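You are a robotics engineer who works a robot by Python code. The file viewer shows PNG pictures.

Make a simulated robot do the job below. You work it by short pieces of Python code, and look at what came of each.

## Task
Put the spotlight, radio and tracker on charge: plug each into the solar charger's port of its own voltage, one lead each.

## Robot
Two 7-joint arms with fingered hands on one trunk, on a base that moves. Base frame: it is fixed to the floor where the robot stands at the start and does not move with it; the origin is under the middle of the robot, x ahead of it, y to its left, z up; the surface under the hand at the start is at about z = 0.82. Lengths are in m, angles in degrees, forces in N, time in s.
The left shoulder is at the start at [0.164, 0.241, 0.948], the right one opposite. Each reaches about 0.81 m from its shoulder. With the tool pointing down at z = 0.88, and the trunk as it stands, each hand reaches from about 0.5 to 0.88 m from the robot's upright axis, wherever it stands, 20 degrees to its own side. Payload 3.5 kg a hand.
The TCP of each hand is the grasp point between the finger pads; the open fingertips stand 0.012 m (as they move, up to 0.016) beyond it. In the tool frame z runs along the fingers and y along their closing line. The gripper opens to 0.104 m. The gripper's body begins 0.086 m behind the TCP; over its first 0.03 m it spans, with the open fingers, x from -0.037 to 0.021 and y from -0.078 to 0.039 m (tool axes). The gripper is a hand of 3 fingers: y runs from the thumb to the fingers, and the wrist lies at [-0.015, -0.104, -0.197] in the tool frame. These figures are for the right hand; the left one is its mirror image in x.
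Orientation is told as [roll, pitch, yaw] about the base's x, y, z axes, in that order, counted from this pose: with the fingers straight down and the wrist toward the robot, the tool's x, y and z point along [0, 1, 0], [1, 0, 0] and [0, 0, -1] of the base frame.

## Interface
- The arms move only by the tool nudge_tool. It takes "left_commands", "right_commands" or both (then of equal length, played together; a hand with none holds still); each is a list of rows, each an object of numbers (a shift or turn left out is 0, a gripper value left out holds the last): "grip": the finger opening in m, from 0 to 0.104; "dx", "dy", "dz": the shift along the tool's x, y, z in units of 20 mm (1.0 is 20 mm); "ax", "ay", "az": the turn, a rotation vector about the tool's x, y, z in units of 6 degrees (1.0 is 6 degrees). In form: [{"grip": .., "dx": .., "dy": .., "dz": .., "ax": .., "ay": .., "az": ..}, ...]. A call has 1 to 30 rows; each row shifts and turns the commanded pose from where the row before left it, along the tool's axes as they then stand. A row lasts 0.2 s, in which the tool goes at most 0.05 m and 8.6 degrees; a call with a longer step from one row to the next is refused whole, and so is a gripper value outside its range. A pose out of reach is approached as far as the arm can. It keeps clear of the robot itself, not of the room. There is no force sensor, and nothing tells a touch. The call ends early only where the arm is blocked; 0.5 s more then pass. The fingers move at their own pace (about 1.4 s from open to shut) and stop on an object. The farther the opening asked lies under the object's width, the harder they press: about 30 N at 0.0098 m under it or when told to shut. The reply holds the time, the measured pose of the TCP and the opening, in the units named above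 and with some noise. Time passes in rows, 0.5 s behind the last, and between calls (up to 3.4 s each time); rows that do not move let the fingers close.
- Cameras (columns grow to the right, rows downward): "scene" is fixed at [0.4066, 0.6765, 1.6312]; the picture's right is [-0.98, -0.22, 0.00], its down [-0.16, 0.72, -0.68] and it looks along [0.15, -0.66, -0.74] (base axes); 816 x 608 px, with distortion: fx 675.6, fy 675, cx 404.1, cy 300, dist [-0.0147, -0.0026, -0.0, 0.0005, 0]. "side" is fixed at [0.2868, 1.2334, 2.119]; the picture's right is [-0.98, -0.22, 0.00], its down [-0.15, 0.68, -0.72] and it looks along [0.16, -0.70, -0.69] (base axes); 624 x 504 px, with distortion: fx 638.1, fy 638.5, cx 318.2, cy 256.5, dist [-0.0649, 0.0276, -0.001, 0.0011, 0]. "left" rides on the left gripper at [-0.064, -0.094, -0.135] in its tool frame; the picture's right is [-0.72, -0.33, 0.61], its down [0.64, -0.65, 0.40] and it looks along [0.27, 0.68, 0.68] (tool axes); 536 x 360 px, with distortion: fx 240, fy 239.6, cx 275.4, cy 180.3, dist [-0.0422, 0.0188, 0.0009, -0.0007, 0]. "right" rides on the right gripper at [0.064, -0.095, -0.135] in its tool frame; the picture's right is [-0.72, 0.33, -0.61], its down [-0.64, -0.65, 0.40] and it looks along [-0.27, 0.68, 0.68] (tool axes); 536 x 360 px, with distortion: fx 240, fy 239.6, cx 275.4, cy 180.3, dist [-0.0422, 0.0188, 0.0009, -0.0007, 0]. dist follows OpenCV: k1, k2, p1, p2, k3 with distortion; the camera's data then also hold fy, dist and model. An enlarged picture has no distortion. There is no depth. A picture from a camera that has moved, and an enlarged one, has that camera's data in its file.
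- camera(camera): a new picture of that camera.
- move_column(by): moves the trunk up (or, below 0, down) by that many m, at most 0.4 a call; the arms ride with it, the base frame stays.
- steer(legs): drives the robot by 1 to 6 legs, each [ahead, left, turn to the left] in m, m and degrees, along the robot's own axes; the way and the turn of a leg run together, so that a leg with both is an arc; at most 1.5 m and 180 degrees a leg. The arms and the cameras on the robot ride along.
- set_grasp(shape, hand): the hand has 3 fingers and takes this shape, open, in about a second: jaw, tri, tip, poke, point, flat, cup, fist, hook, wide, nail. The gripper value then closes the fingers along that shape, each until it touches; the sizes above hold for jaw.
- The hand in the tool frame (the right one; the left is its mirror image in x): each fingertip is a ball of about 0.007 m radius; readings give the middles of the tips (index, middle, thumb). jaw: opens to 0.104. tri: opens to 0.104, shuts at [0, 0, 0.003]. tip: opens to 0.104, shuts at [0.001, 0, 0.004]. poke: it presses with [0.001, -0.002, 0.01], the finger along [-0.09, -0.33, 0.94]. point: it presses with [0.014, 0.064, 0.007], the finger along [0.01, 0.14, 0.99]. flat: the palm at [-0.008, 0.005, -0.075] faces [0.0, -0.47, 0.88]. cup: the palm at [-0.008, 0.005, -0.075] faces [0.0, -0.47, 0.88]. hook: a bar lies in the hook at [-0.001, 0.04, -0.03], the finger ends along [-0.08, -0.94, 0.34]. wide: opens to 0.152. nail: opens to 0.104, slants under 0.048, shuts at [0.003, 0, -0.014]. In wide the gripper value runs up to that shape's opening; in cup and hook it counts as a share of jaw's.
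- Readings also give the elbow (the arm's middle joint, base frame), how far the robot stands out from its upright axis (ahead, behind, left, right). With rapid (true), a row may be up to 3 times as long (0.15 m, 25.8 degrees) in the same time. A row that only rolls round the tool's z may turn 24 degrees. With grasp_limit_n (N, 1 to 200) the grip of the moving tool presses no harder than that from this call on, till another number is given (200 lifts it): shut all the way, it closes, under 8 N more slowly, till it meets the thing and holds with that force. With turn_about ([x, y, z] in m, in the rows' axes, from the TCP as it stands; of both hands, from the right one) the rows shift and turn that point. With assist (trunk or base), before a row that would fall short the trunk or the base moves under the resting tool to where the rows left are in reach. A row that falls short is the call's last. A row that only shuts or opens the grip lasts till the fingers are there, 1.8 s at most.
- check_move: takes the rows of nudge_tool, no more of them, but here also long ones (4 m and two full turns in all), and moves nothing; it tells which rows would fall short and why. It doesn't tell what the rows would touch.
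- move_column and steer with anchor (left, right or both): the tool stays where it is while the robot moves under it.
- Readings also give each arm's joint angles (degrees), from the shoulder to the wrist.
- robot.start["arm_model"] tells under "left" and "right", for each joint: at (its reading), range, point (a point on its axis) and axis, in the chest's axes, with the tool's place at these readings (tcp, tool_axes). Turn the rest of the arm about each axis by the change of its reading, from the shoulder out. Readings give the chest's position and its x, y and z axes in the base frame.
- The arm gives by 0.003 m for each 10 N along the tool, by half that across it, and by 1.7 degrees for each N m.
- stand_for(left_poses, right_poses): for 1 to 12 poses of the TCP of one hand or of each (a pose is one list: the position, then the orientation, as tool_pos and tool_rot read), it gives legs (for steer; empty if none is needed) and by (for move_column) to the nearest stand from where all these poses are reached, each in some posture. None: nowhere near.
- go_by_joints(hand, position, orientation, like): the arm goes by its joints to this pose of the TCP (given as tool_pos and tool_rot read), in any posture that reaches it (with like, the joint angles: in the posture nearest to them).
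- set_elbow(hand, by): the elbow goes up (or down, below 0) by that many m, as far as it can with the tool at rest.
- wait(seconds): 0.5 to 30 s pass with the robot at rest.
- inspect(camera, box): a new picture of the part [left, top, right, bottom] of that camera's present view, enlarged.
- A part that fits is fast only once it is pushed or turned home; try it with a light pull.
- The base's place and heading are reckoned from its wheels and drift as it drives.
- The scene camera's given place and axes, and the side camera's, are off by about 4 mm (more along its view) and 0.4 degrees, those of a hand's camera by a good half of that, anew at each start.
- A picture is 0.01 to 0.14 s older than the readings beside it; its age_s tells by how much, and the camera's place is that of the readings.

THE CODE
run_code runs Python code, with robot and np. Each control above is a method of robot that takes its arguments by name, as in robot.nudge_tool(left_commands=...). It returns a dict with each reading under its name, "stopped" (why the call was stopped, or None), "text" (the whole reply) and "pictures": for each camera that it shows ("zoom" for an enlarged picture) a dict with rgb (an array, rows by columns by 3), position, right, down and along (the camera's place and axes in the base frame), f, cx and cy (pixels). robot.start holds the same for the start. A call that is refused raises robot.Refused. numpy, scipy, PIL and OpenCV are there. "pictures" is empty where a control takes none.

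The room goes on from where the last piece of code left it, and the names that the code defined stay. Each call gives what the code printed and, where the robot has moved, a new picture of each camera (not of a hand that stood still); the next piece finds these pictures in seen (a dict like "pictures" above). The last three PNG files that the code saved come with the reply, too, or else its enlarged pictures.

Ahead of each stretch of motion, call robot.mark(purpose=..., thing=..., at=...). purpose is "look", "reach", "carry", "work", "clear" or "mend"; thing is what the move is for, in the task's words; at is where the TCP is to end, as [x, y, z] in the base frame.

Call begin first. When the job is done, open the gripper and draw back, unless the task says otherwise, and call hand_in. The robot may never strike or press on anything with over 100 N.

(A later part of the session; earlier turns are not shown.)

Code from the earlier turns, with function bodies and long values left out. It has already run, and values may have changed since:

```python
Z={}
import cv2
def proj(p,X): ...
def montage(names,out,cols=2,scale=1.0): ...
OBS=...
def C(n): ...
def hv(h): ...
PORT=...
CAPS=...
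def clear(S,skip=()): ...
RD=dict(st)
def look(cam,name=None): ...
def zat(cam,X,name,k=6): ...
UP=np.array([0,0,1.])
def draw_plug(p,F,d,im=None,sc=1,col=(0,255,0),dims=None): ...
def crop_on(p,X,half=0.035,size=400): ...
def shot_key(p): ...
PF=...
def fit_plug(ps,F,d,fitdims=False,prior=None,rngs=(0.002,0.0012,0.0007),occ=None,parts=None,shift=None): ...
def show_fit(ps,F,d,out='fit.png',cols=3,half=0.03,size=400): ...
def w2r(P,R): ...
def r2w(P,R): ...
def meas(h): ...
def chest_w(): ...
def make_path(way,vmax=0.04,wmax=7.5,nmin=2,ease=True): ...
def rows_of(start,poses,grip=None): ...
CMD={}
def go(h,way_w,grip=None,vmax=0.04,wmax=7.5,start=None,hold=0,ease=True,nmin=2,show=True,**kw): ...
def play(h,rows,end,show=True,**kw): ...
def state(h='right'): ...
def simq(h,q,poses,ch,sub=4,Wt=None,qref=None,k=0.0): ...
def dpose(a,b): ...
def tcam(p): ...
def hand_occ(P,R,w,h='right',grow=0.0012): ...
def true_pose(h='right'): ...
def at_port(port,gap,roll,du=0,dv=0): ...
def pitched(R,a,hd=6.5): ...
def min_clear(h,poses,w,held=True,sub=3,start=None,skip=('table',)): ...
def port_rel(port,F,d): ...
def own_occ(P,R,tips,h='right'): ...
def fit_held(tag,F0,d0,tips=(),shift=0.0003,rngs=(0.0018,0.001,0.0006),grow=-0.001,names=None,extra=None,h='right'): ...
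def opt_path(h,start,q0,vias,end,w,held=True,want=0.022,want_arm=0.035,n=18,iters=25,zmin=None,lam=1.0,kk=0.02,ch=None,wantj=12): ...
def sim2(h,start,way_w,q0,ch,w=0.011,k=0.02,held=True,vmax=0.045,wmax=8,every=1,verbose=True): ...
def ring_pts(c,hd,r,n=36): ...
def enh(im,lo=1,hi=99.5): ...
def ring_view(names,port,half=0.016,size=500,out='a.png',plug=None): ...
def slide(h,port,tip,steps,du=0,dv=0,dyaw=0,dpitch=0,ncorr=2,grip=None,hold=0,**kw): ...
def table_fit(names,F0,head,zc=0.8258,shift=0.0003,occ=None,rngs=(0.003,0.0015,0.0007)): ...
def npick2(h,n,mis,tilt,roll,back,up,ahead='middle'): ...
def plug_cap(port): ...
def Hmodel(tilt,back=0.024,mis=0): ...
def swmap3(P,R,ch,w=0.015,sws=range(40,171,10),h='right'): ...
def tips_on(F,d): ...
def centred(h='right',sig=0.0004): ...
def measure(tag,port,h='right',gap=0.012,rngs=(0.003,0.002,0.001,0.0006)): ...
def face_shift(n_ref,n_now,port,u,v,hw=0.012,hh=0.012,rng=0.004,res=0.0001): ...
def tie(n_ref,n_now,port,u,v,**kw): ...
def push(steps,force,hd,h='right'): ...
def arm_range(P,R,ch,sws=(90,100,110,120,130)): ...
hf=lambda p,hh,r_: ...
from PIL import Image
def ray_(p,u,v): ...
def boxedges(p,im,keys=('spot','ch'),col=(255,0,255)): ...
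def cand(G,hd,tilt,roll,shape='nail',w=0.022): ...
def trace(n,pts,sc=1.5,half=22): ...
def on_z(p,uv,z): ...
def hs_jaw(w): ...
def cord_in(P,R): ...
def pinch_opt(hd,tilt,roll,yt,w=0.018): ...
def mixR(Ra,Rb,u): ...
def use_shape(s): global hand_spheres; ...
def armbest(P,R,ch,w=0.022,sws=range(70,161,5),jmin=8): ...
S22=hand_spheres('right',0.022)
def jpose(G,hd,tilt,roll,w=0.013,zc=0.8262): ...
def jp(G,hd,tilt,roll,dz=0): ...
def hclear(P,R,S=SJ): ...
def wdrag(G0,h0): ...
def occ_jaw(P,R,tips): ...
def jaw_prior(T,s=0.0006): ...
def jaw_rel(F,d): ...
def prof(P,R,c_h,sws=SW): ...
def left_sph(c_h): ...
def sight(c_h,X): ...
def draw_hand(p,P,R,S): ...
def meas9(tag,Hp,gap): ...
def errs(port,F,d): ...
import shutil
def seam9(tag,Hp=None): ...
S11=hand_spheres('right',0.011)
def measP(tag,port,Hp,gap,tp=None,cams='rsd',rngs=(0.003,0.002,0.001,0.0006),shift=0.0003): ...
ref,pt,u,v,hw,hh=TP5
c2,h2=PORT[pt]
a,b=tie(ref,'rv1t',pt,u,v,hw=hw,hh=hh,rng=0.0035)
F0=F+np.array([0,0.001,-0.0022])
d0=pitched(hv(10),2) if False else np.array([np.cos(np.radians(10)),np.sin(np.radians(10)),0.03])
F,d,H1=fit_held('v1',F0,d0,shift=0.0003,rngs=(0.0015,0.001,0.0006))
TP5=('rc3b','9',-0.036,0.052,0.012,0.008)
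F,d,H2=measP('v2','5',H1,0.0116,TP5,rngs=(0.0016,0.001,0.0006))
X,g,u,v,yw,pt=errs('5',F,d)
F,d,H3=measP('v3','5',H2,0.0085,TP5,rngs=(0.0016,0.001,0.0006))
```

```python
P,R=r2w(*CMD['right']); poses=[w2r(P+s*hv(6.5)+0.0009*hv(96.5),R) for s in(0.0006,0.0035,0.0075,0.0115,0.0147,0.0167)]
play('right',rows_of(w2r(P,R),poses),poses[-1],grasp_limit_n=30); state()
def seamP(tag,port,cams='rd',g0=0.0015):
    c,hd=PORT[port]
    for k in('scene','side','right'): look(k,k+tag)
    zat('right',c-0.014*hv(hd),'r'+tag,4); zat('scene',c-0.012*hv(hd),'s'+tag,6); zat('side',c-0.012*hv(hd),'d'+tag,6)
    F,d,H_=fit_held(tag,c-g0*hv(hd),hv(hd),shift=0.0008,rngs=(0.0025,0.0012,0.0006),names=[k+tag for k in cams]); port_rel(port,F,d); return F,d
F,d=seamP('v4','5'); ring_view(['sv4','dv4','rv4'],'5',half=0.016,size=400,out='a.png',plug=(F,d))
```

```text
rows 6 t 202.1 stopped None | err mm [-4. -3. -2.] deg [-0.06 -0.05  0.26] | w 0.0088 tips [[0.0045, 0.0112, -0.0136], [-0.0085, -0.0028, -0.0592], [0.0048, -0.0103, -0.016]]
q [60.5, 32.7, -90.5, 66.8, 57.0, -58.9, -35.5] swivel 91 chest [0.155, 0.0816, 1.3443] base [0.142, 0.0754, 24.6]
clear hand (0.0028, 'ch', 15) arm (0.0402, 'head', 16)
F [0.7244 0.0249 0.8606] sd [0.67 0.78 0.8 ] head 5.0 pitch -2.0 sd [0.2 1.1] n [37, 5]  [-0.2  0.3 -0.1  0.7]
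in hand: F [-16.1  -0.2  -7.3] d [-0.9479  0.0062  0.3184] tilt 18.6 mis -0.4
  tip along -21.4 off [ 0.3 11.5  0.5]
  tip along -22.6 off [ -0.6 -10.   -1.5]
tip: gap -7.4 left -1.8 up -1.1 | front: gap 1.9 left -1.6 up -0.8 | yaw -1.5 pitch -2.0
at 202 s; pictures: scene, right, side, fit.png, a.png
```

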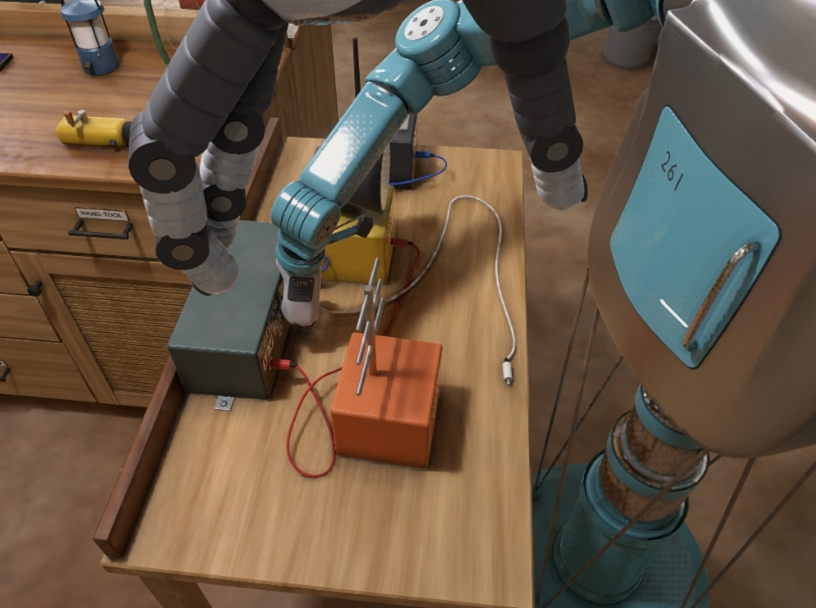

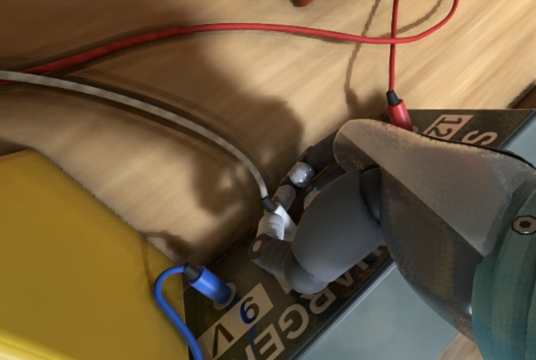

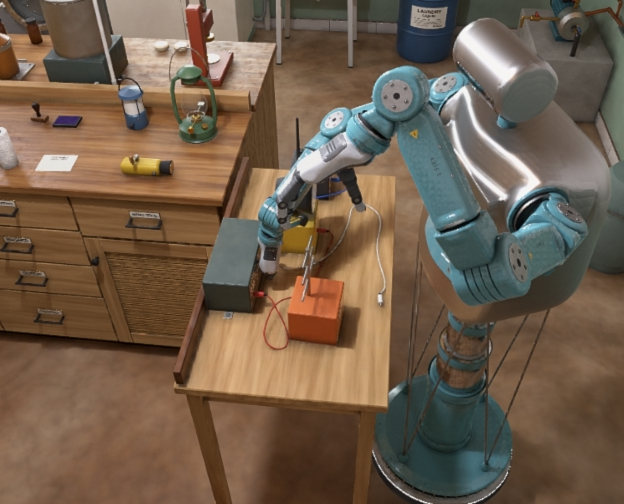

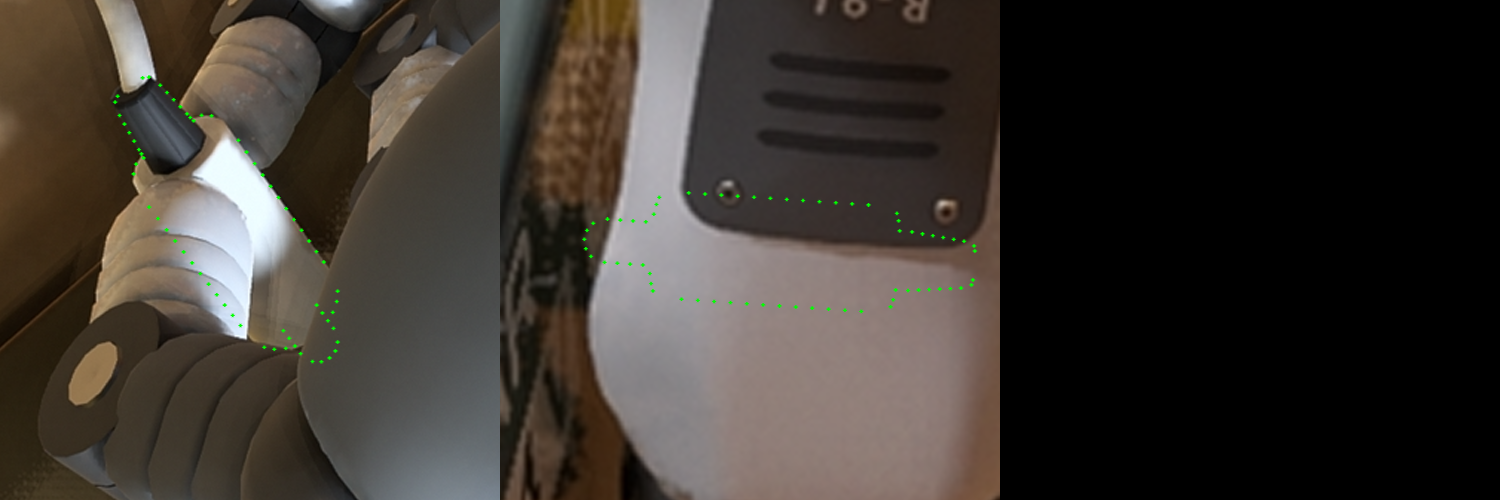

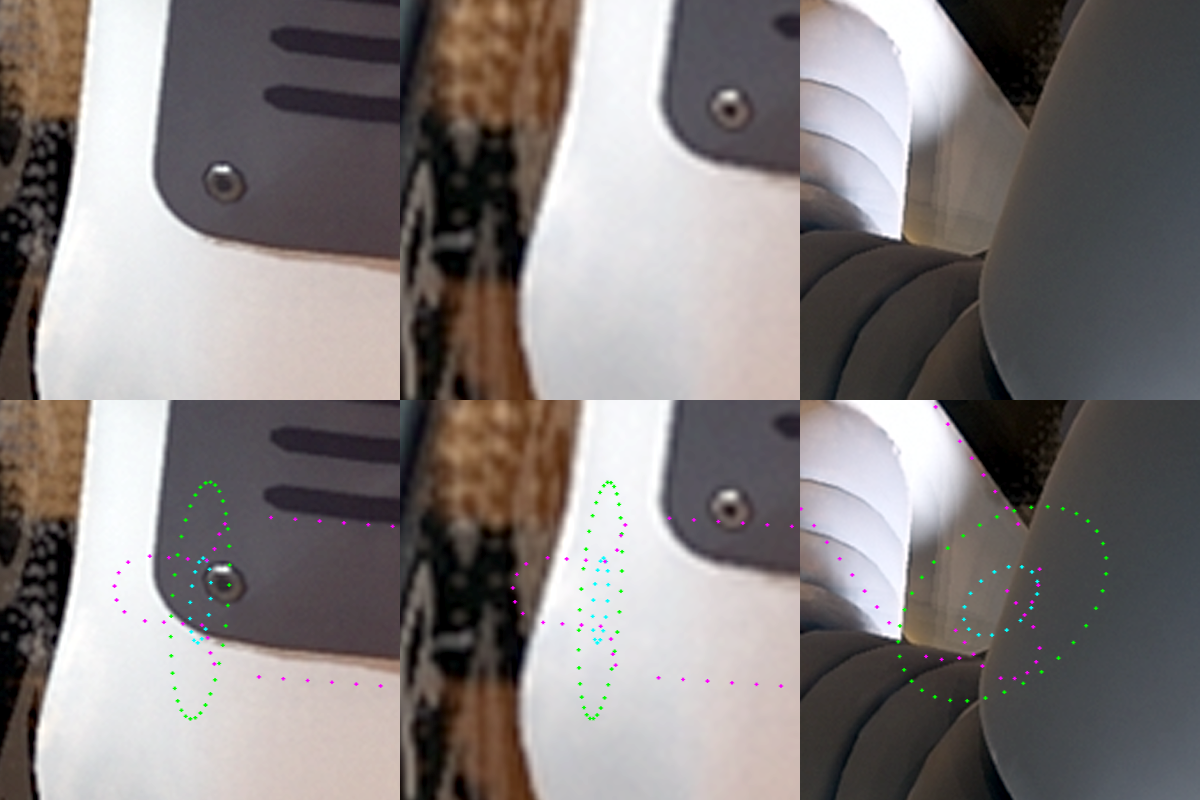

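```python
def axis_gap(n,port,g0=0.001,occ=None,shift=None):
    c,hd=PORT[port]; f=hv(hd); l=hv(hd+90)
    pr=lambda F,d: np.r_[(F-c)@l/0.0002,(F-c)[2]/0.0001,d@l/0.03,d[2]/0.03]
    F,d,_,qs=fit_plug([C(n)],c-g0*f,f,prior=pr,occ=occ,shift=shift,rngs=(0.0025,0.0012,0.0006),parts=None); port_rel(port,F,d); return draw_plug(crop_on(qs[0],F-0.015*d,0.03,500),F,d)
look('right','rightv4'); c,hd=PORT['5']; zat('right',c-0.014*hv(hd),'rv4',4); zat('right',PORT['9'][0]-0.014*hv(hd),'rv4b',4)
ref,pt,u,v,hw,hh=('rc3b','9',-0.008,0.027,0.010,0.011); c2,h2=PORT[pt]; zat('right',c2+u*hv(h2-90)+v*UP,'rv4t',3)
a,b=tie(ref,'rv4t',pt,u,v,hw=hw,hh=hh,rng=0.0035); montage([enh(a),enh(b)],'a.png')
P,R=true_pose(); o1=own_occ(P,R,np.array(RD['right_fingertips']))
montage([axis_gap('rv4','5',occ=o1),axis_gap('rv4b','9')],'fit.png',cols=2); print(dpose(w2r(P,R),CMD['right']))
```

```text
shift right, up [ 1.6 -1.6] score 0.99
shot shift [0.9  1.3  0.58] ray [ 0.71 -0.19 -0.67]
F [0.7251 0.0265 0.8614] sd [0.27 0.08 0.1 ] head 5.0 pitch -1.3 sd [0.2 1.2] n [37]  
tip: gap -8.3 left -0.3 up -0.2 | front: gap 1.0 left -0.1 up -0.0 | yaw -1.5 pitch -1.3
F [ 0.7319 -0.0354  0.8614] sd [0.14 0.06 0.11] head 5.7 pitch -6.7 sd [0.2 0.3] n [60]  
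tip: gap -8.1 left -0.5 up -1.0 | front: gap 1.2 left -0.4 up 0.0 | yaw -0.8 pitch -6.7
[-3.66 -1.01 -2.33 -0.07 -0.06  0.16]
at 202 s; pictures: a.png, fit.png
```

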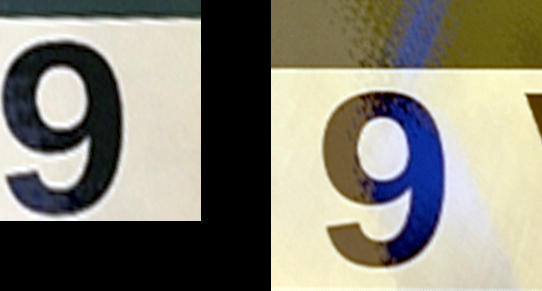

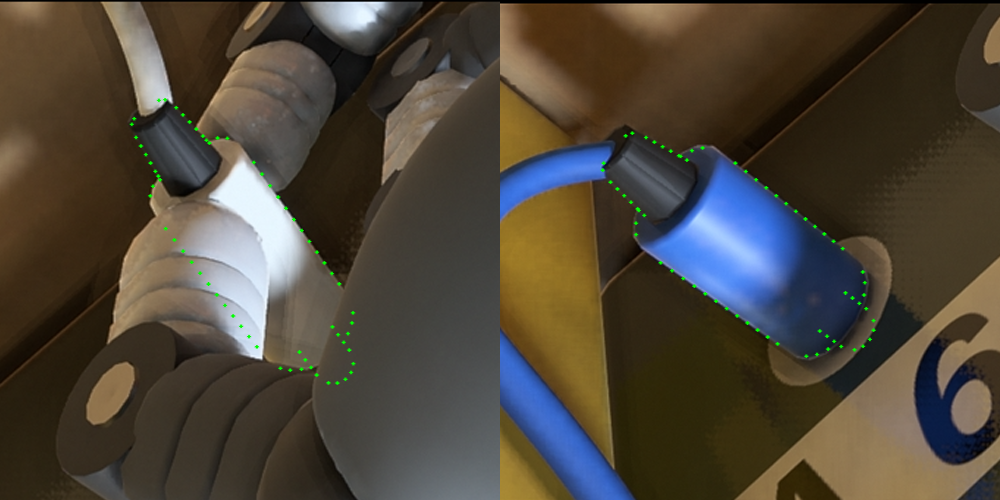

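```python
push((0.0025,),30,6.5); state()
def gap5(tag):
    look('right','right'+tag); c,hd=PORT['5']; zat('right',c-0.014*hv(hd),'r'+tag,4)
    ref,pt,u,v,hw,hh=('rc3b','9',-0.008,0.027,0.010,0.011); c2,h2=PORT[pt]; zat('right',c2+u*hv(h2-90)+v*UP,'r'+tag+'t',3); tie(ref,'r'+tag+'t',pt,u,v,hw=hw,hh=hh,rng=0.0035)
    P,R=true_pose(); o1=own_occ(P,R,np.array(RD['right_fingertips'])); montage([axis_gap('r'+tag,'5',occ=o1)],'fit.png',cols=1); print(dpose(w2r(P,R),CMD['right']))
gap5('v5')
```

```text
rows 1 t 202.6 stopped None | err mm [-6.3 -3.2 -1.7] deg [-0.07  0.02  0.29] | w 0.0088 tips [[0.0045, 0.0112, -0.0136], [-0.0085, -0.0028, -0.0592], [0.0048, -0.0103, -0.016]]
q [60.5, 32.5, -90.4, 66.3, 57.2, -58.9, -36.0] swivel 91 chest [0.1533, 0.0802, 1.3438] base [0.1419, 0.0754, 24.5]
clear hand (0.0033, 'ch', 15) arm (0.0394, 'head', 16)
shift right, up [ 1.6 -1.6] score 0.99
shot shift [0.89 1.3  0.57] ray [ 0.71 -0.19 -0.68]
F [0.7256 0.0265 0.8614] sd [0.23 0.08 0.1 ] head 5.1 pitch -0.1 sd [0.2 1. ] n [38]  
tip: gap -8.9 left -0.3 up -0.0 | front: gap 0.4 left -0.1 up -0.0 | yaw -1.4 pitch -0.1
[-5.95 -1.41 -2.06 -0.1   0.01  0.24]
at 203 s; pictures: scene, side, fit.png
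```

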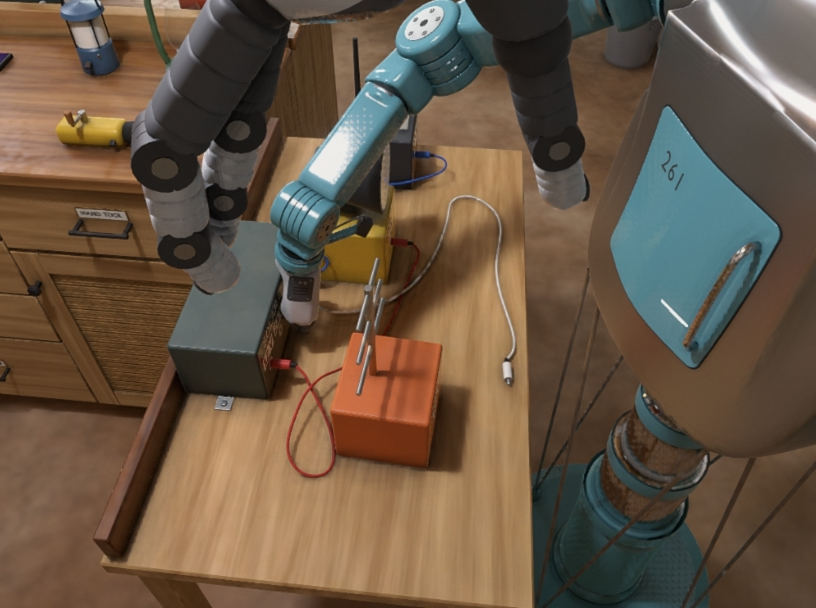

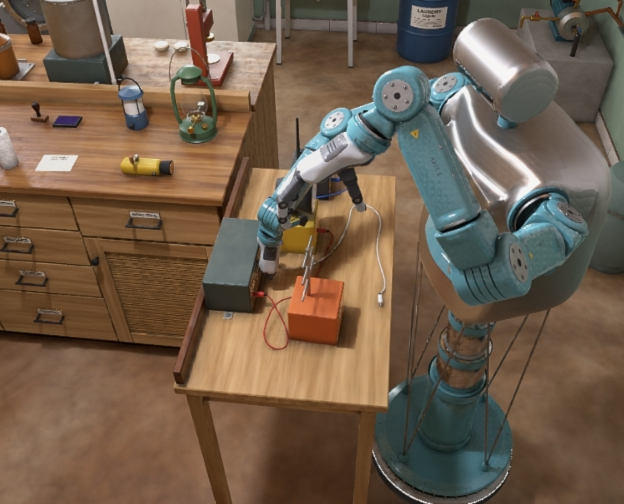

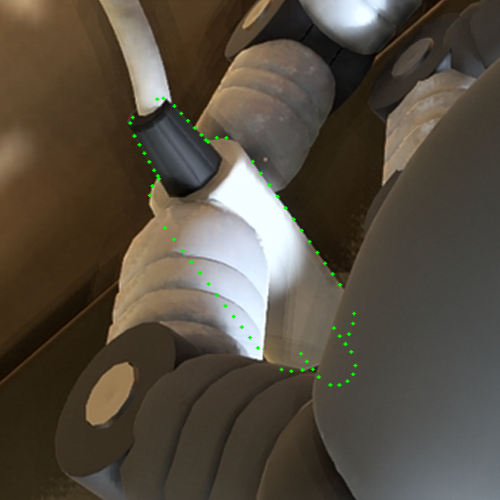

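```python
push((-0.0035,-0.008,-0.011,-0.013),3,6.5); state(); gap5('v6')
for k in('scene','side'): look(k)
c,hd=PORT['5']; zat('scene',c-0.012*hv(hd),'sv6',6); zat('side',c-0.012*hv(hd),'dv6',6); ring_view(['sv6','dv6'],'5',half=0.016,size=400,out='a.png')
F0,h0=PF['wh2']; F0=np.array(F0)+np.array([-0.006,0,0]); Xc=F0-0.014*hv(h0); zat('scene',Xc,'s_wh2',7); zat('side',Xc,'d_wh2',7); shutil.copy('fit.png','b.png')
Fw2,hw2=table_fit(['s_wh2','d_wh2'],F0,h0+3,shift=0.0003,rngs=(0.004,0.003,0.002,0.001,0.0007))
```

```text
rows 4 t 203.9 stopped None | err mm [ 2.9 -0.8 -0.7] deg [ 0.07 -0.35  0.01] | w 0.01 tips [[0.0043, 0.0127, -0.0142], [-0.0084, -0.0031, -0.0565], [0.0021, -0.0131, -0.0152]]
q [60.4, 33.6, -90.5, 69.3, 55.7, -59.6, -33.6] swivel 91 chest [0.155, 0.0821, 1.3447] base [0.1421, 0.0754, 24.6]
clear hand (0.0079, 'ch', 15) arm (0.0401, 'head', 16)
shift right, up [1.3 0.4] score 0.99
shot shift [-0.09  1.28 -0.45] ray [ 0.72 -0.19 -0.67]
F [0.7265 0.0268 0.8614] sd [0.21 0.08 0.1 ] head 6.6 pitch -0.6 sd [0.1 0.8] n [38]  
tip: gap -9.7 left 0.0 up -0.1 | front: gap -0.4 left 0.0 up 0.0 | yaw 0.1 pitch -0.6
[ 2.28  0.24  0.66 -0.03 -0.47 -0.02]
F [0.3787 0.0801 0.8258] sd [0.21 0.37 0.3 ] head 101.5 pitch -0.4 sd [0.1 0.2] n [64, 65]  [-0.  0.  0. -0.]
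at 204 s; pictures: scene, right, side, a.png, b.png, fit.png
```

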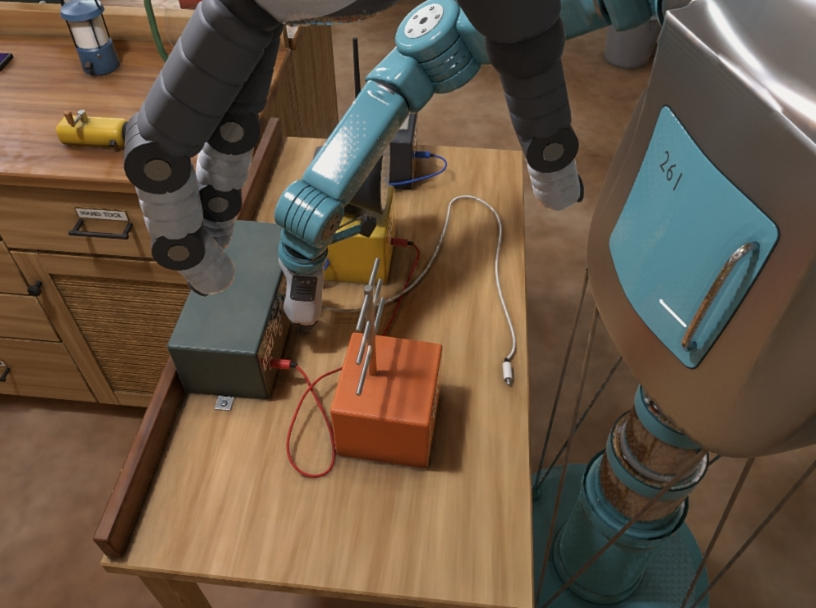

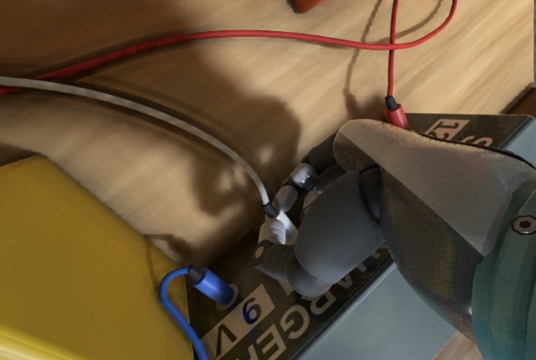

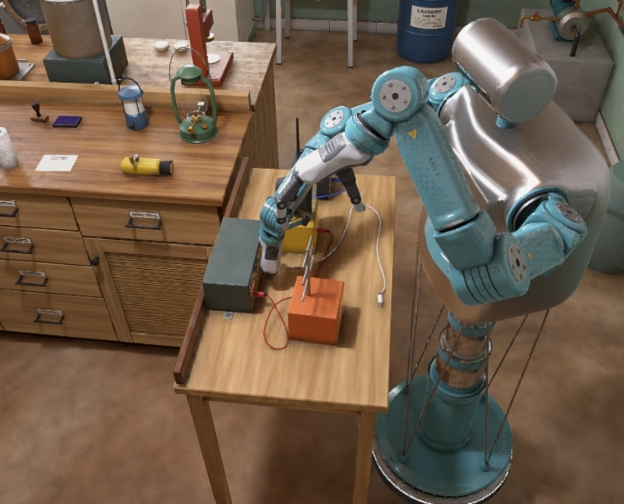

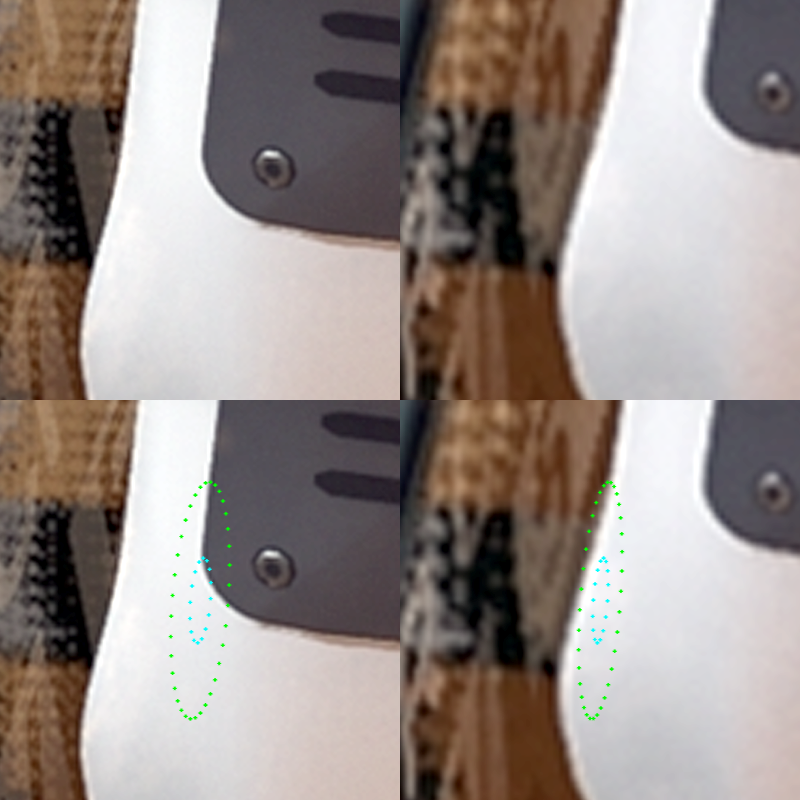

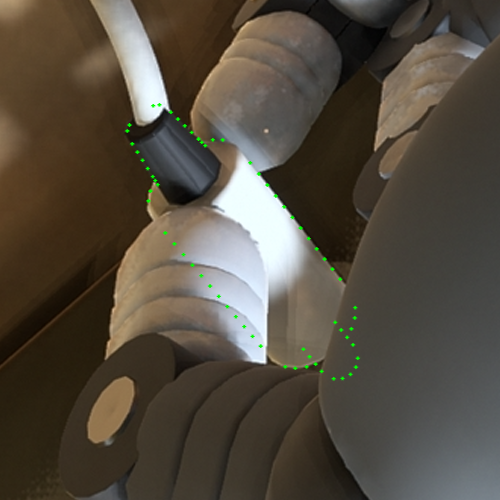

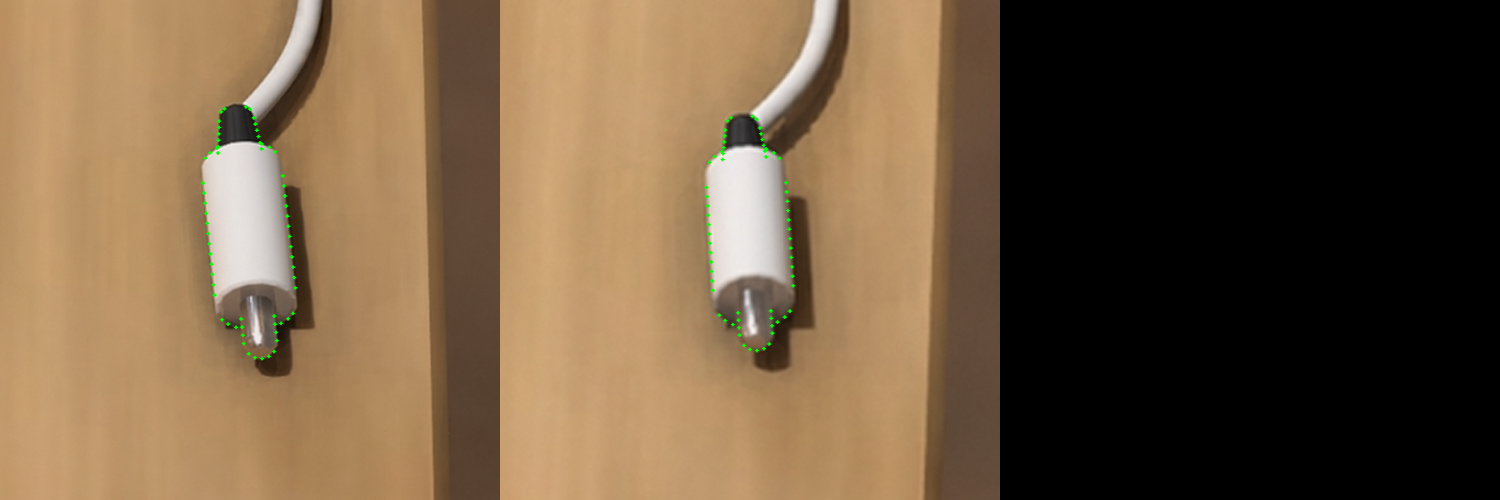

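```python
CAPS['p5']=plug_cap('5'); CAPS['wc']=([0.688,0.022,0.858],[0.60,0.005,0.835],0.005); PF['wh2']=(Fw2,hw2); print(OBS['trport'])
ch=chest_w(); q0=RD['right_joint angles']; S_=r2w(*CMD['right'])
Pw=npick2('right','wh2',0,23,0,0.0238,0.0005); WA=(Pw[0]+0.022*UP,Pw[1]); print(hclear(*Pw,S22),swmap3(*Pw,ch,0.022,range(60,131,10))[0])
S_b=(S_[0]-0.02*S_[1][:,2],S_[1]); qb=simq('right',q0,[S_b],ch)[-1]
vias=[(S_b[0]+np.array([-0.035,0.004,0.022]),mixR(S_[1],WA[1],0.12)),(np.array([0.54,0.035,0.905]),mixR(S_[1],WA[1],0.5)),(np.array([0.42,0.055,0.88]),mixR(S_[1],WA[1],0.9))]
ww=opt_path('right',S_b,qb,vias,WA,0.021,held=False,want=0.025,want_arm=0.035,iters=20,zmin=0.845)
qe=sim2('right',S_,[S_b]+ww,q0,ch,w=0.021,held=False,vmax=0.044,wmax=8.2)
qe=sim2('right',WA,[Pw],qe,ch,w=0.021,held=False,vmax=0.02,wmax=8.2,every=5)
HAND=Hmodel(18,0.0245)
for roll in (0,10,20,30):
    a=at_port('tr',0.023,roll,0.006,0.018); b=at_port('tr',-0.003,roll); print(roll,clear(np.c_[S11[:,:3]@a[1].T+a[0],S11[:,3]]),clear(np.c_[S11[:,:3]@b[1].T+b[0],S11[:,3]]),swmap3(*a,ch,0.012,range(60,121,10))[0])
c,hd=PORT['tr']; zat('scene',c,'s_tr',7); zat('side',c,'d_tr',7); ring_view(['s_tr','d_tr'],'tr',half=0.05,size=450,out='a.png')
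```

```text
[('l_trport', (np.float64(281.3217882607356), np.float64(198.02924521826245)), 0.5), ('lW1', (np.float64(320.823627247374), np.float64(166.85023515838196)), 1.5)]
(0.0478, 'tr', 38)   58/38/77   59/39/69   57/39/62   55/39/54   47/36/46   45/24/39   50/14/33   55/4 /27 
0 [0.703 0.024 0.862] hand 7 p50 | sw91 arm 47head self 211 jm 54 [ 61  33 -91  71  56 -61 -32]
1 [0.684 0.029 0.875] hand 20 p50 | sw91 arm 51a1 self 220 jm 53 [ 62  37 -92  79  56 -62 -31]
2 [0.663 0.028 0.878] hand 29 tr33 | sw92 arm 50head self 231 jm 55 [ 62  41 -92  86  59 -59 -36]
3 [0.64  0.028 0.88 ] hand 24 tr19 | sw93 arm 49head self 240 jm 52 [ 62  44 -93  92  62 -57 -42]
4 [0.617 0.029 0.881] hand 27 tr19 | sw94 arm 48head self 241 jm 48 [ 62  47 -94  96  65 -54 -49]
5 [0.595 0.03  0.882] hand 26 a328 | sw95 arm 48head self 235 jm 44 [ 62  50 -96 100  68 -52 -56]
6 [0.572 0.031 0.883] hand 32 a329 | sw96 arm 47head self 223 jm 41 [ 62  51 -97 103  72 -50 -64]
7 [0.549 0.032 0.883] hand 44 head41 | sw97 arm 47head self 202 jm 39 [ 61  53 -98 105  77 -48 -73]
8 [0.525 0.034 0.882] hand 48 head41 | sw98 arm 45head self 180 jm 37 [ 61  53 -99 107  81 -47 -82]
9 [0.501 0.038 0.877] hand 50 tr15 | sw98 arm 46head self 160 jm 37 [  60   53 -100  107   85  -47  -91]
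10 [0.476 0.043 0.87 ] hand 55 head41 | sw98 arm 47head self 143 jm 37 [  58   52 -100  107   89  -47  -99]
11 [0.451 0.048 0.862] hand 59 head41 | sw97 arm 48head self 129 jm 38 [  56   50 -101  106   92  -48 -108]
12 [0.426 0.053 0.853] hand 64 tr22 | sw96 arm 49head self 119 jm 40 [  55   47 -101  104   95  -49 -116]
13 [0.401 0.059 0.844] hand 59 tr38 | sw95 arm 52head self 112 jm 42 [  53   44 -102  102   97  -51 -124]
14 [0.386 0.063 0.838] hand 54 tr38 | sw93 arm 54head self 108 jm 43 [  52   42 -102  100   98  -52 -129]
15 [0.38  0.065 0.836] hand 53 tr38 | sw93 arm 54head self 107 jm 42 [  51   42 -102  100   99  -53 -130]
0 [0.38  0.065 0.833] hand 52 tr38 | sw93 arm 54head self 109 jm 41 [  51   41 -102   99   99  -53 -131]
3 [0.38  0.065 0.814] hand 48 tr38 | sw92 arm 53head self 122 jm 38 [  48   40 -101   95   99  -52 -134]
0 (0.0303, 'tr', 15) (0.0043, 'tr', 15)   54/31/54   54/31/53   54/31/53   54/28/53   54/19/53   54/11/54   54/3 /54 
10 (0.0303, 'tr', 15) (0.0043, 'tr', 15)   58/33/66   58/33/64   58/33/62   58/29/59   58/20/57   58/13/55   58/6 /53 
20 (0.0303, 'tr', 15) (0.0043, 'tr', 15)   66/37/76   66/37/73   66/37/69   66/30/65   66/22/61   66/15/57   66/8 /52 
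30 (0.0303, 'tr', 15) (0.0043, 'tr', 15)   75/31/84   75/35/80   72/35/76   70/31/71   73/24/66   75/16/60   75/10/54
at 204 s; pictures: a.png
```

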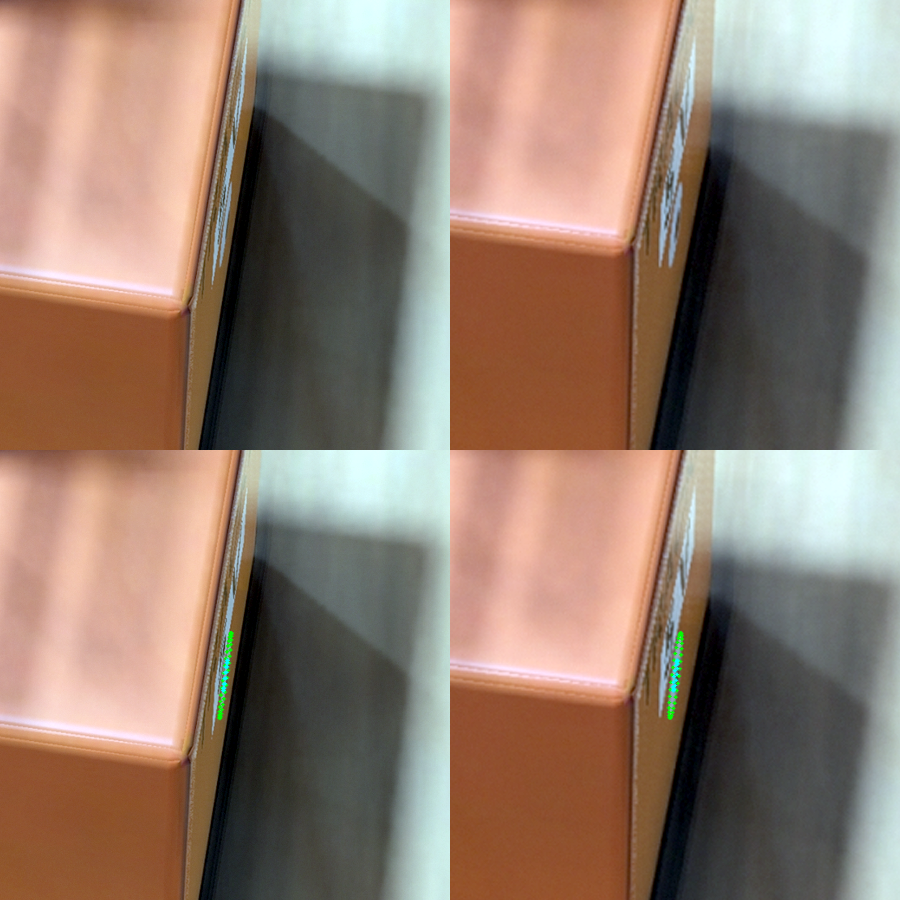

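```python
way=[S_b]+ww; poses=make_path([CMD['right']]+[w2r(*w) for w in way],0.044,8.2); rows=[{'grip':0.0215}]+rows_of(CMD['right'],poses); t=robot.check_move(right_commands=rows)['text']; print(len(rows),t)
print(min_clear('right',[r2w(*p) for p in poses],0.021,held=False,start=S_,skip=()))
if t.startswith('every'):
    robot.mark(purpose='clear',thing='white plug in the 5 V port',at=[float(v) for v in S_b[0]])
    play('right',rows[:1],CMD['right'])
    robot.mark(purpose='reach',thing='second plug of the white lead',at=[float(v) for v in Pw[0]])
    play('right',rows[1:],poses[-1]); state()
    for k in('scene','side','right'): look(k,k+'x1')
    Fw,hw=PF['wh2']; Xc=Fw-0.014*hv(hw); zat('right',Xc,'rx1',3); zat('scene',Xc,'sx1',7); zat('side',Xc,'dx1',7)
    P,R=true_pose(); print(dpose((P,R),WA))
    F4,h4=table_fit(['rx1','sx1','dx1'],Fw,hw,shift=0.001,occ=hand_occ(P,R,0.02,grow=-0.001)); tips_on(F4,hv(h4))
    c,hd=PORT['5']; zat('scene',c-0.015*hv(hd),'s5f',6); zat('side',c-0.015*hv(hd),'d5f',6)
    pr=lambda F,d: np.r_[(F-c)@hv(hd+90)/0.0003,(F-c)[2]/0.0003]
    F,d,_,qs=fit_plug([C('s5f'),C('d5f')],c-0.0005*hv(hd),hv(hd),shift=0.0003,rngs=(0.002,0.001,0.0006),prior=pr); show_fit(qs,F,d,out='a.png',half=0.04,size=500); port_rel('5',F,d)
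```

```text
17 every row is in reach
right fingertips at the last pose, as now bent (base frame): [[0.376, 0.046, 0.845], [0.392, 0.042, 0.889], [0.4, 0.051, 0.846]]
3p50 10p50 24p50 24tr19 24tr19 26a328 27a329 37a329 46head41 49head41 50head43 45table0 37table0 28table0 22table0 20table0
rows 1 t 205.3 stopped None | err mm [ 1.3 -1.7 -0.2] deg [ 0.07 -0.42  0.18] | w 0.0215 tips [[0.0019, 0.0178, -0.0143], [-0.0089, -0.004, -0.0485], [0.0026, -0.0177, -0.015]]
q [60.3, 33.7, -90.5, 69.5, 55.6, -59.6, -33.5] swivel 91 chest [0.1547, 0.0821, 1.3447] base [0.142, 0.0754, 24.6]
rows 16 t 209.0 stopped None | err mm [-0.6 -4.2 -2.4] deg [ 0.29 -0.45  0.13] | w 0.0215 tips [[0.0019, 0.0178, -0.0143], [-0.0089, -0.004, -0.0485], [0.0026, -0.0177, -0.015]]
q [48.1, 42.3, -98.4, 100.1, 95.9, -54.3, -129.9] swivel 90 chest [0.1547, 0.082, 1.3446] base [0.142, 0.0754, 24.6]
clear hand (0.0557, 'tr', 38) arm (0.0578, 'head', 16)
[-0.36 -4.1  -3.25  0.17 -0.61  0.11]
F [0.3791 0.0787 0.8257] sd [0.6  0.97 0.3 ] head 101.5 pitch -0.5 sd [0.1 0.2] n [35, 64, 65]  [ 0.5  0.5 -0.3 -1.1 -0.2 -1. ]
  along -25.3 left 20.5 up 18.8
  along -26.1 left -15.0 up 19.6
F [0.7261 0.0268 0.8615] sd [0.24 0.25 0.26] head 10.2 pitch 1.9 sd [0.7 0.7] n [56, 57]  [ 0.1  0.1 -0.  -0.1]
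tip: gap -9.4 left 0.7 up 0.4 | front: gap -0.1 left 0.1 up 0.1 | yaw 3.7 pitch 1.9
at 209 s; pictures: scene, right, side, fit.png, a.png
```

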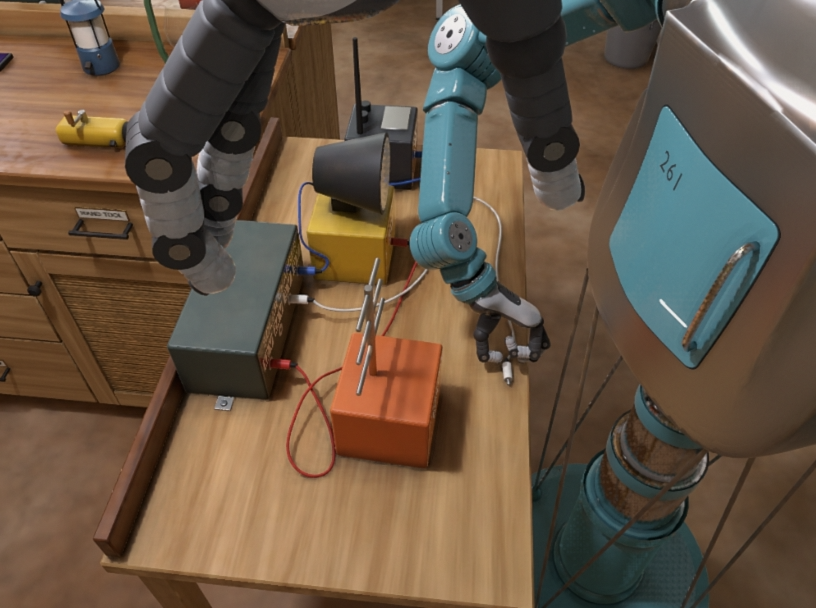

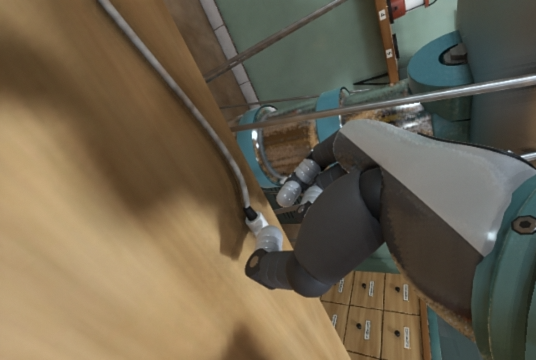

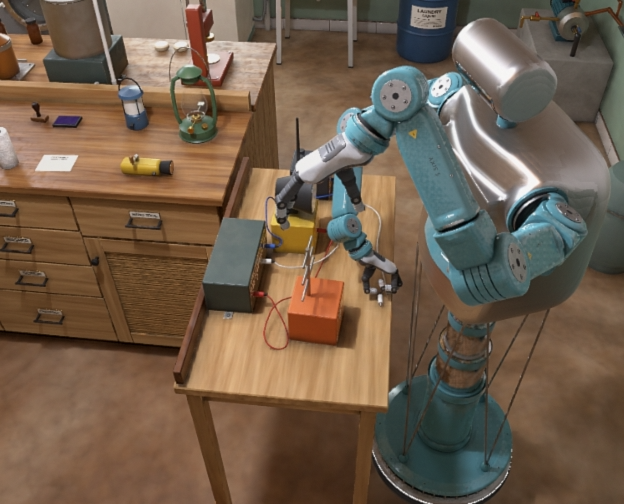

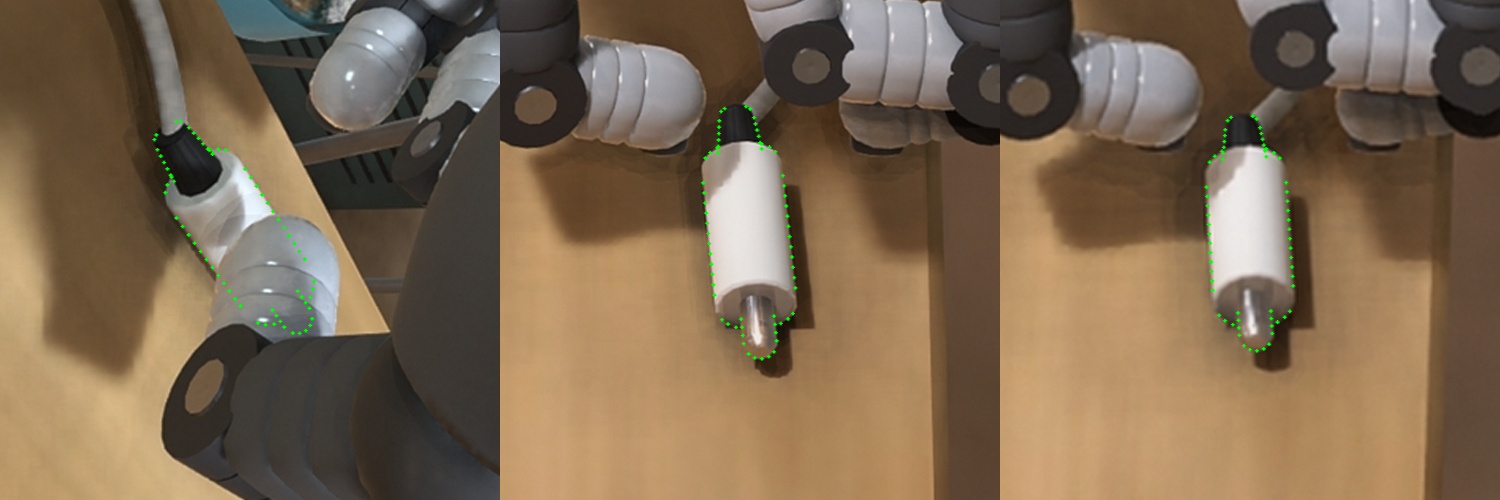

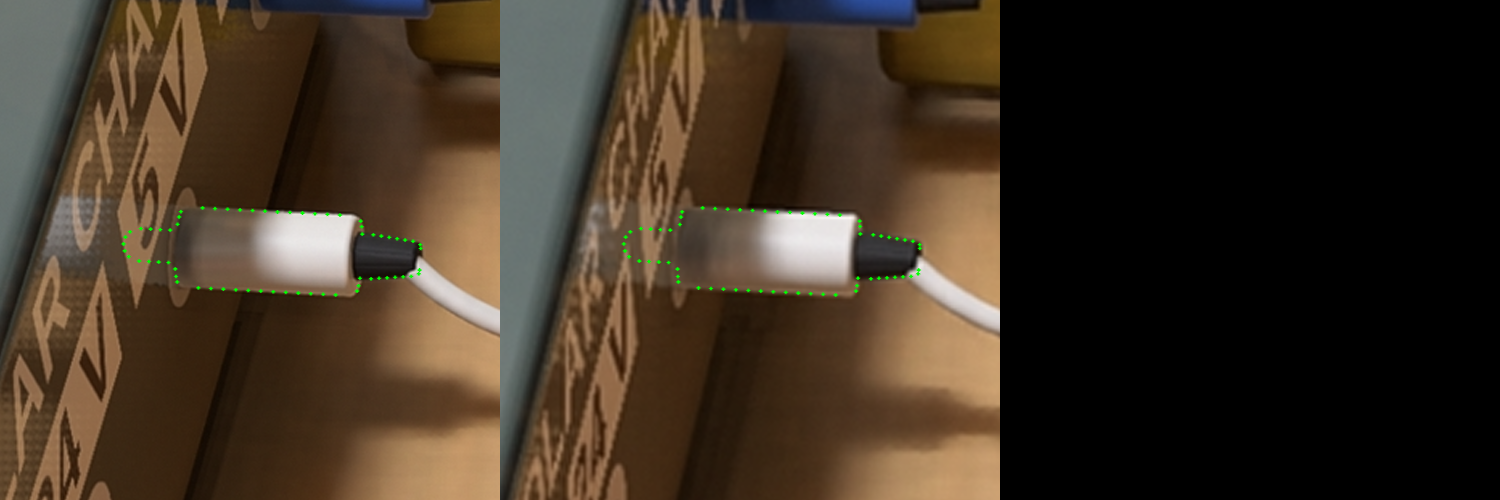

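```python
P,R=r2w(*CMD['right']); Pe=P-0.0192*UP-0.0027*hv(191.5)+0.0018*hv(101.5)
go('right',[(Pe,R)],vmax=0.012,grasp_limit_n=5); state()
for k in('scene','side','right'): look(k,k+'x2')
zat('right',Xc,'rx2',3); zat('scene',Xc,'sx2',7); zat('side',Xc,'dx2',7); P,R=true_pose()
F5,h5=table_fit(['rx2','sx2','dx2'],F4,h4,shift=0.001,occ=hand_occ(P,R,0.02,grow=-0.001)); tips_on(F5,hv(h5)); print(dpose((P,R),r2w(*CMD['right'])))
# rebase the commanded pose on the readings (2 mm of it is the press on the table)
Pm=(P+r2w(*meas('right'))[0])/2; CMD['right']=w2r(Pm-0.002*UP,R)
S_=r2w(*CMD['right']); HAND=Hmodel(19,0.0243); ET=at_port('tr',0.023,12,0.006,0.018)
vias=[(S_[0]+np.array([0.003,0.012,0.03]),mixR(S_[1],ET[1],0.1)),(np.array([0.405,0.125,0.872]),mixR(S_[1],ET[1],0.55)),(ET[0]+np.array([-0.008,-0.012,0.002]),mixR(S_[1],ET[1],0.92))]
wt=opt_path('right',S_,RD['right_joint angles'],vias,ET,0.011,held=True,want=0.022,want_arm=0.035,iters=20,zmin=0.842)
qe=sim2('right',S_,wt,RD['right_joint angles'],chest_w(),w=0.011,vmax=0.04,wmax=8.3)
poses=make_path([CMD['right']]+[w2r(*w) for w in wt],0.04,8.3); t=robot.check_move(right_commands=rows_of(CMD['right'],poses))['text']; print(len(poses),t)
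for p_ in poses: Pw_,Rw_=r2w(*p_); dd_=Rw_@HAND[1]; print(np.round(Pw_+Rw_@HAND[0],3),'hd %.0f pitch %.0f'%(np.degrees(np.arctan2(dd_[1],dd_[0])),np.degrees(np.arcsin(dd_[2]))),'cam',np.round(Pw_+Rw_@np.array([0.068,-0.105,-0.147]),3))
# where the port will show in the hand view at the stop
pt=tcam(Z['rx2']); print(proj(pt,ET[1].T@(PORT['tr'][0]-ET[0])))
im=Z['rv1']['rgb'].copy(); pt=tcam(Z['rv1'])
for X_ in ring_pts(PORT['tr'][0],PORT['tr'][1],0.0095,36): uv=proj(pt,ET[1].T@(X_-ET[0])); cv2.circle(im,(int(uv[0]),int(uv[1])),2,(0,255,0),-1)
Image.fromarray(im).save('a.png')
```

```text
rows 4 t 210.1 stopped None | err mm [-0. -2. -0.] deg [ 0.11 -0.59  0.03] | w 0.022 tips [[0.0027, 0.0179, -0.0153], [-0.0089, -0.004, -0.0485], [0.0026, -0.0177, -0.015]]
q [46.4, 40.1, -98.0, 95.2, 96.7, -54.0, -132.9] swivel 90 chest [0.1545, 0.0819, 1.3447] base [0.142, 0.0754, 24.6]
clear hand (0.0478, 'tr', 38) arm (0.0555, 'head', 16)
F [0.3791 0.0798 0.8258] sd [0.59 0.71 0.28] head 101.4 pitch -0.4 sd [0.1 0.2] n [47, 55, 58]  [ 0.2 -0.1 -0.5 -0.2 -0.4 -0.3]
  along -23.7 left 16.6 up 1.9
  along -23.4 left -19.0 up 2.0
[ 0.7  -1.82 -1.54  0.28 -0.55  0.04]
0 [0.384 0.067 0.819] hand 47 tr38 | sw90 arm 56a3 self 121 jm 42 [  47   41  -98   96   96  -53 -130]
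1 [0.385 0.074 0.832] hand 49 tr38 | sw89 arm 59a3 self 113 jm 44 [  47   42  -98  100   93  -50 -122]
2 [0.387 0.083 0.845] hand 53 tr38 | sw88 arm 66head self 106 jm 39 [  48   43  -98  105   89  -46 -110]
3 [0.388 0.092 0.854] hand 56 tr22 | sw87 arm 69a2 self 102 jm 36 [ 48  44 -98 108  83 -43 -97]
4 [0.39  0.101 0.862] hand 53 tr22 | sw85 arm 74a2 self 101 jm 32 [ 48  44 -97 112  74 -41 -83]
5 [0.392 0.111 0.868] hand 51 tr22 | sw83 arm 82a2 self 102 jm 30 [ 47  44 -96 114  65 -40 -68]
6 [0.395 0.12  0.873] hand 50 tr22 | sw79 arm 87head self 97 jm 28 [ 45  44 -93 116  54 -42 -54]
7 [0.397 0.129 0.874] hand 49 tr22 | sw74 arm 93head self 79 jm 27 [ 42  42 -90 117  45 -44 -41]
8 [0.401 0.138 0.875] hand 48 tr43 | sw69 arm 97head self 65 jm 26 [ 39  40 -88 118  37 -48 -30]
9 [0.405 0.147 0.874] hand 42 tr43 | sw64 arm 101head self 57 jm 26 [ 36  37 -85 118  29 -52 -20]
10 [0.41  0.157 0.873] hand 36 tr43 | sw60 arm 105head self 52 jm 27 [ 34  34 -84 117  23 -57 -11]
11 [0.415 0.166 0.871] hand 29 tr43 | sw55 arm 108head self 51 jm 29 [ 33  31 -82 115  18 -62  -3]
12 [0.422 0.175 0.87 ] hand 20 tr43 | sw52 arm 109head self 53 jm 31 [ 32  28 -81 113  14 -66   4]
13 [0.427 0.181 0.869] hand 15 tr43 | sw51 arm 109head self 57 jm 33 [ 32  26 -81 111  12 -69   8]
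14 [0.429 0.183 0.869] hand 13 tr43 | sw51 arm 107head self 58 jm 33 [ 33  25 -82 111  11 -70  10]
15 every row is in reach
right fingertips at the last pose, as now bent (base frame): [[0.428, 0.196, 0.878], [0.429, 0.182, 0.917], [0.43, 0.161, 0.886]]
[0.382 0.084 0.83 ] hd 100 pitch 4 cam [ 0.506 -0.033  0.929]
[0.385 0.091 0.843] hd 94 pitch 3 cam [ 0.495 -0.036  0.945]
[0.389 0.1   0.855] hd 86 pitch 1 cam [ 0.48  -0.038  0.962]
[0.393 0.109 0.864] hd 79 pitch 0 cam [ 0.464 -0.038  0.974]
[0.397 0.118 0.872] hd 71 pitch -0 cam [ 0.446 -0.036  0.985]
[0.401 0.126 0.879] hd 63 pitch -1 cam [ 0.428 -0.031  0.995]
[0.405 0.134 0.883] hd 55 pitch -1 cam [ 0.41  -0.023  1.002]
[0.41  0.142 0.884] hd 48 pitch -2 cam [ 0.392 -0.013  1.005]
[0.414 0.15  0.885] hd 40 pitch -2 cam [0.375 0.    1.007]
[0.42  0.157 0.884] hd 32 pitch -2 cam [0.359 0.016 1.008]
[0.426 0.164 0.883] hd 24 pitch -1 cam [0.345 0.035 1.008]
[0.432 0.172 0.882] hd 17 pitch -1 cam [0.333 0.056 1.007]
[0.44  0.179 0.88 ] hd 9 pitch -0 cam [0.325 0.079 1.006]
[0.445 0.183 0.88 ] hd 4 pitch -0 cam [0.322 0.094 1.005]
[0.447 0.185 0.879] hd 3 pitch 0 cam [0.321 0.099 1.005]
[268.2984 284.4626]
at 210 s; pictures: scene, right, side, fit.png, a.png
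```

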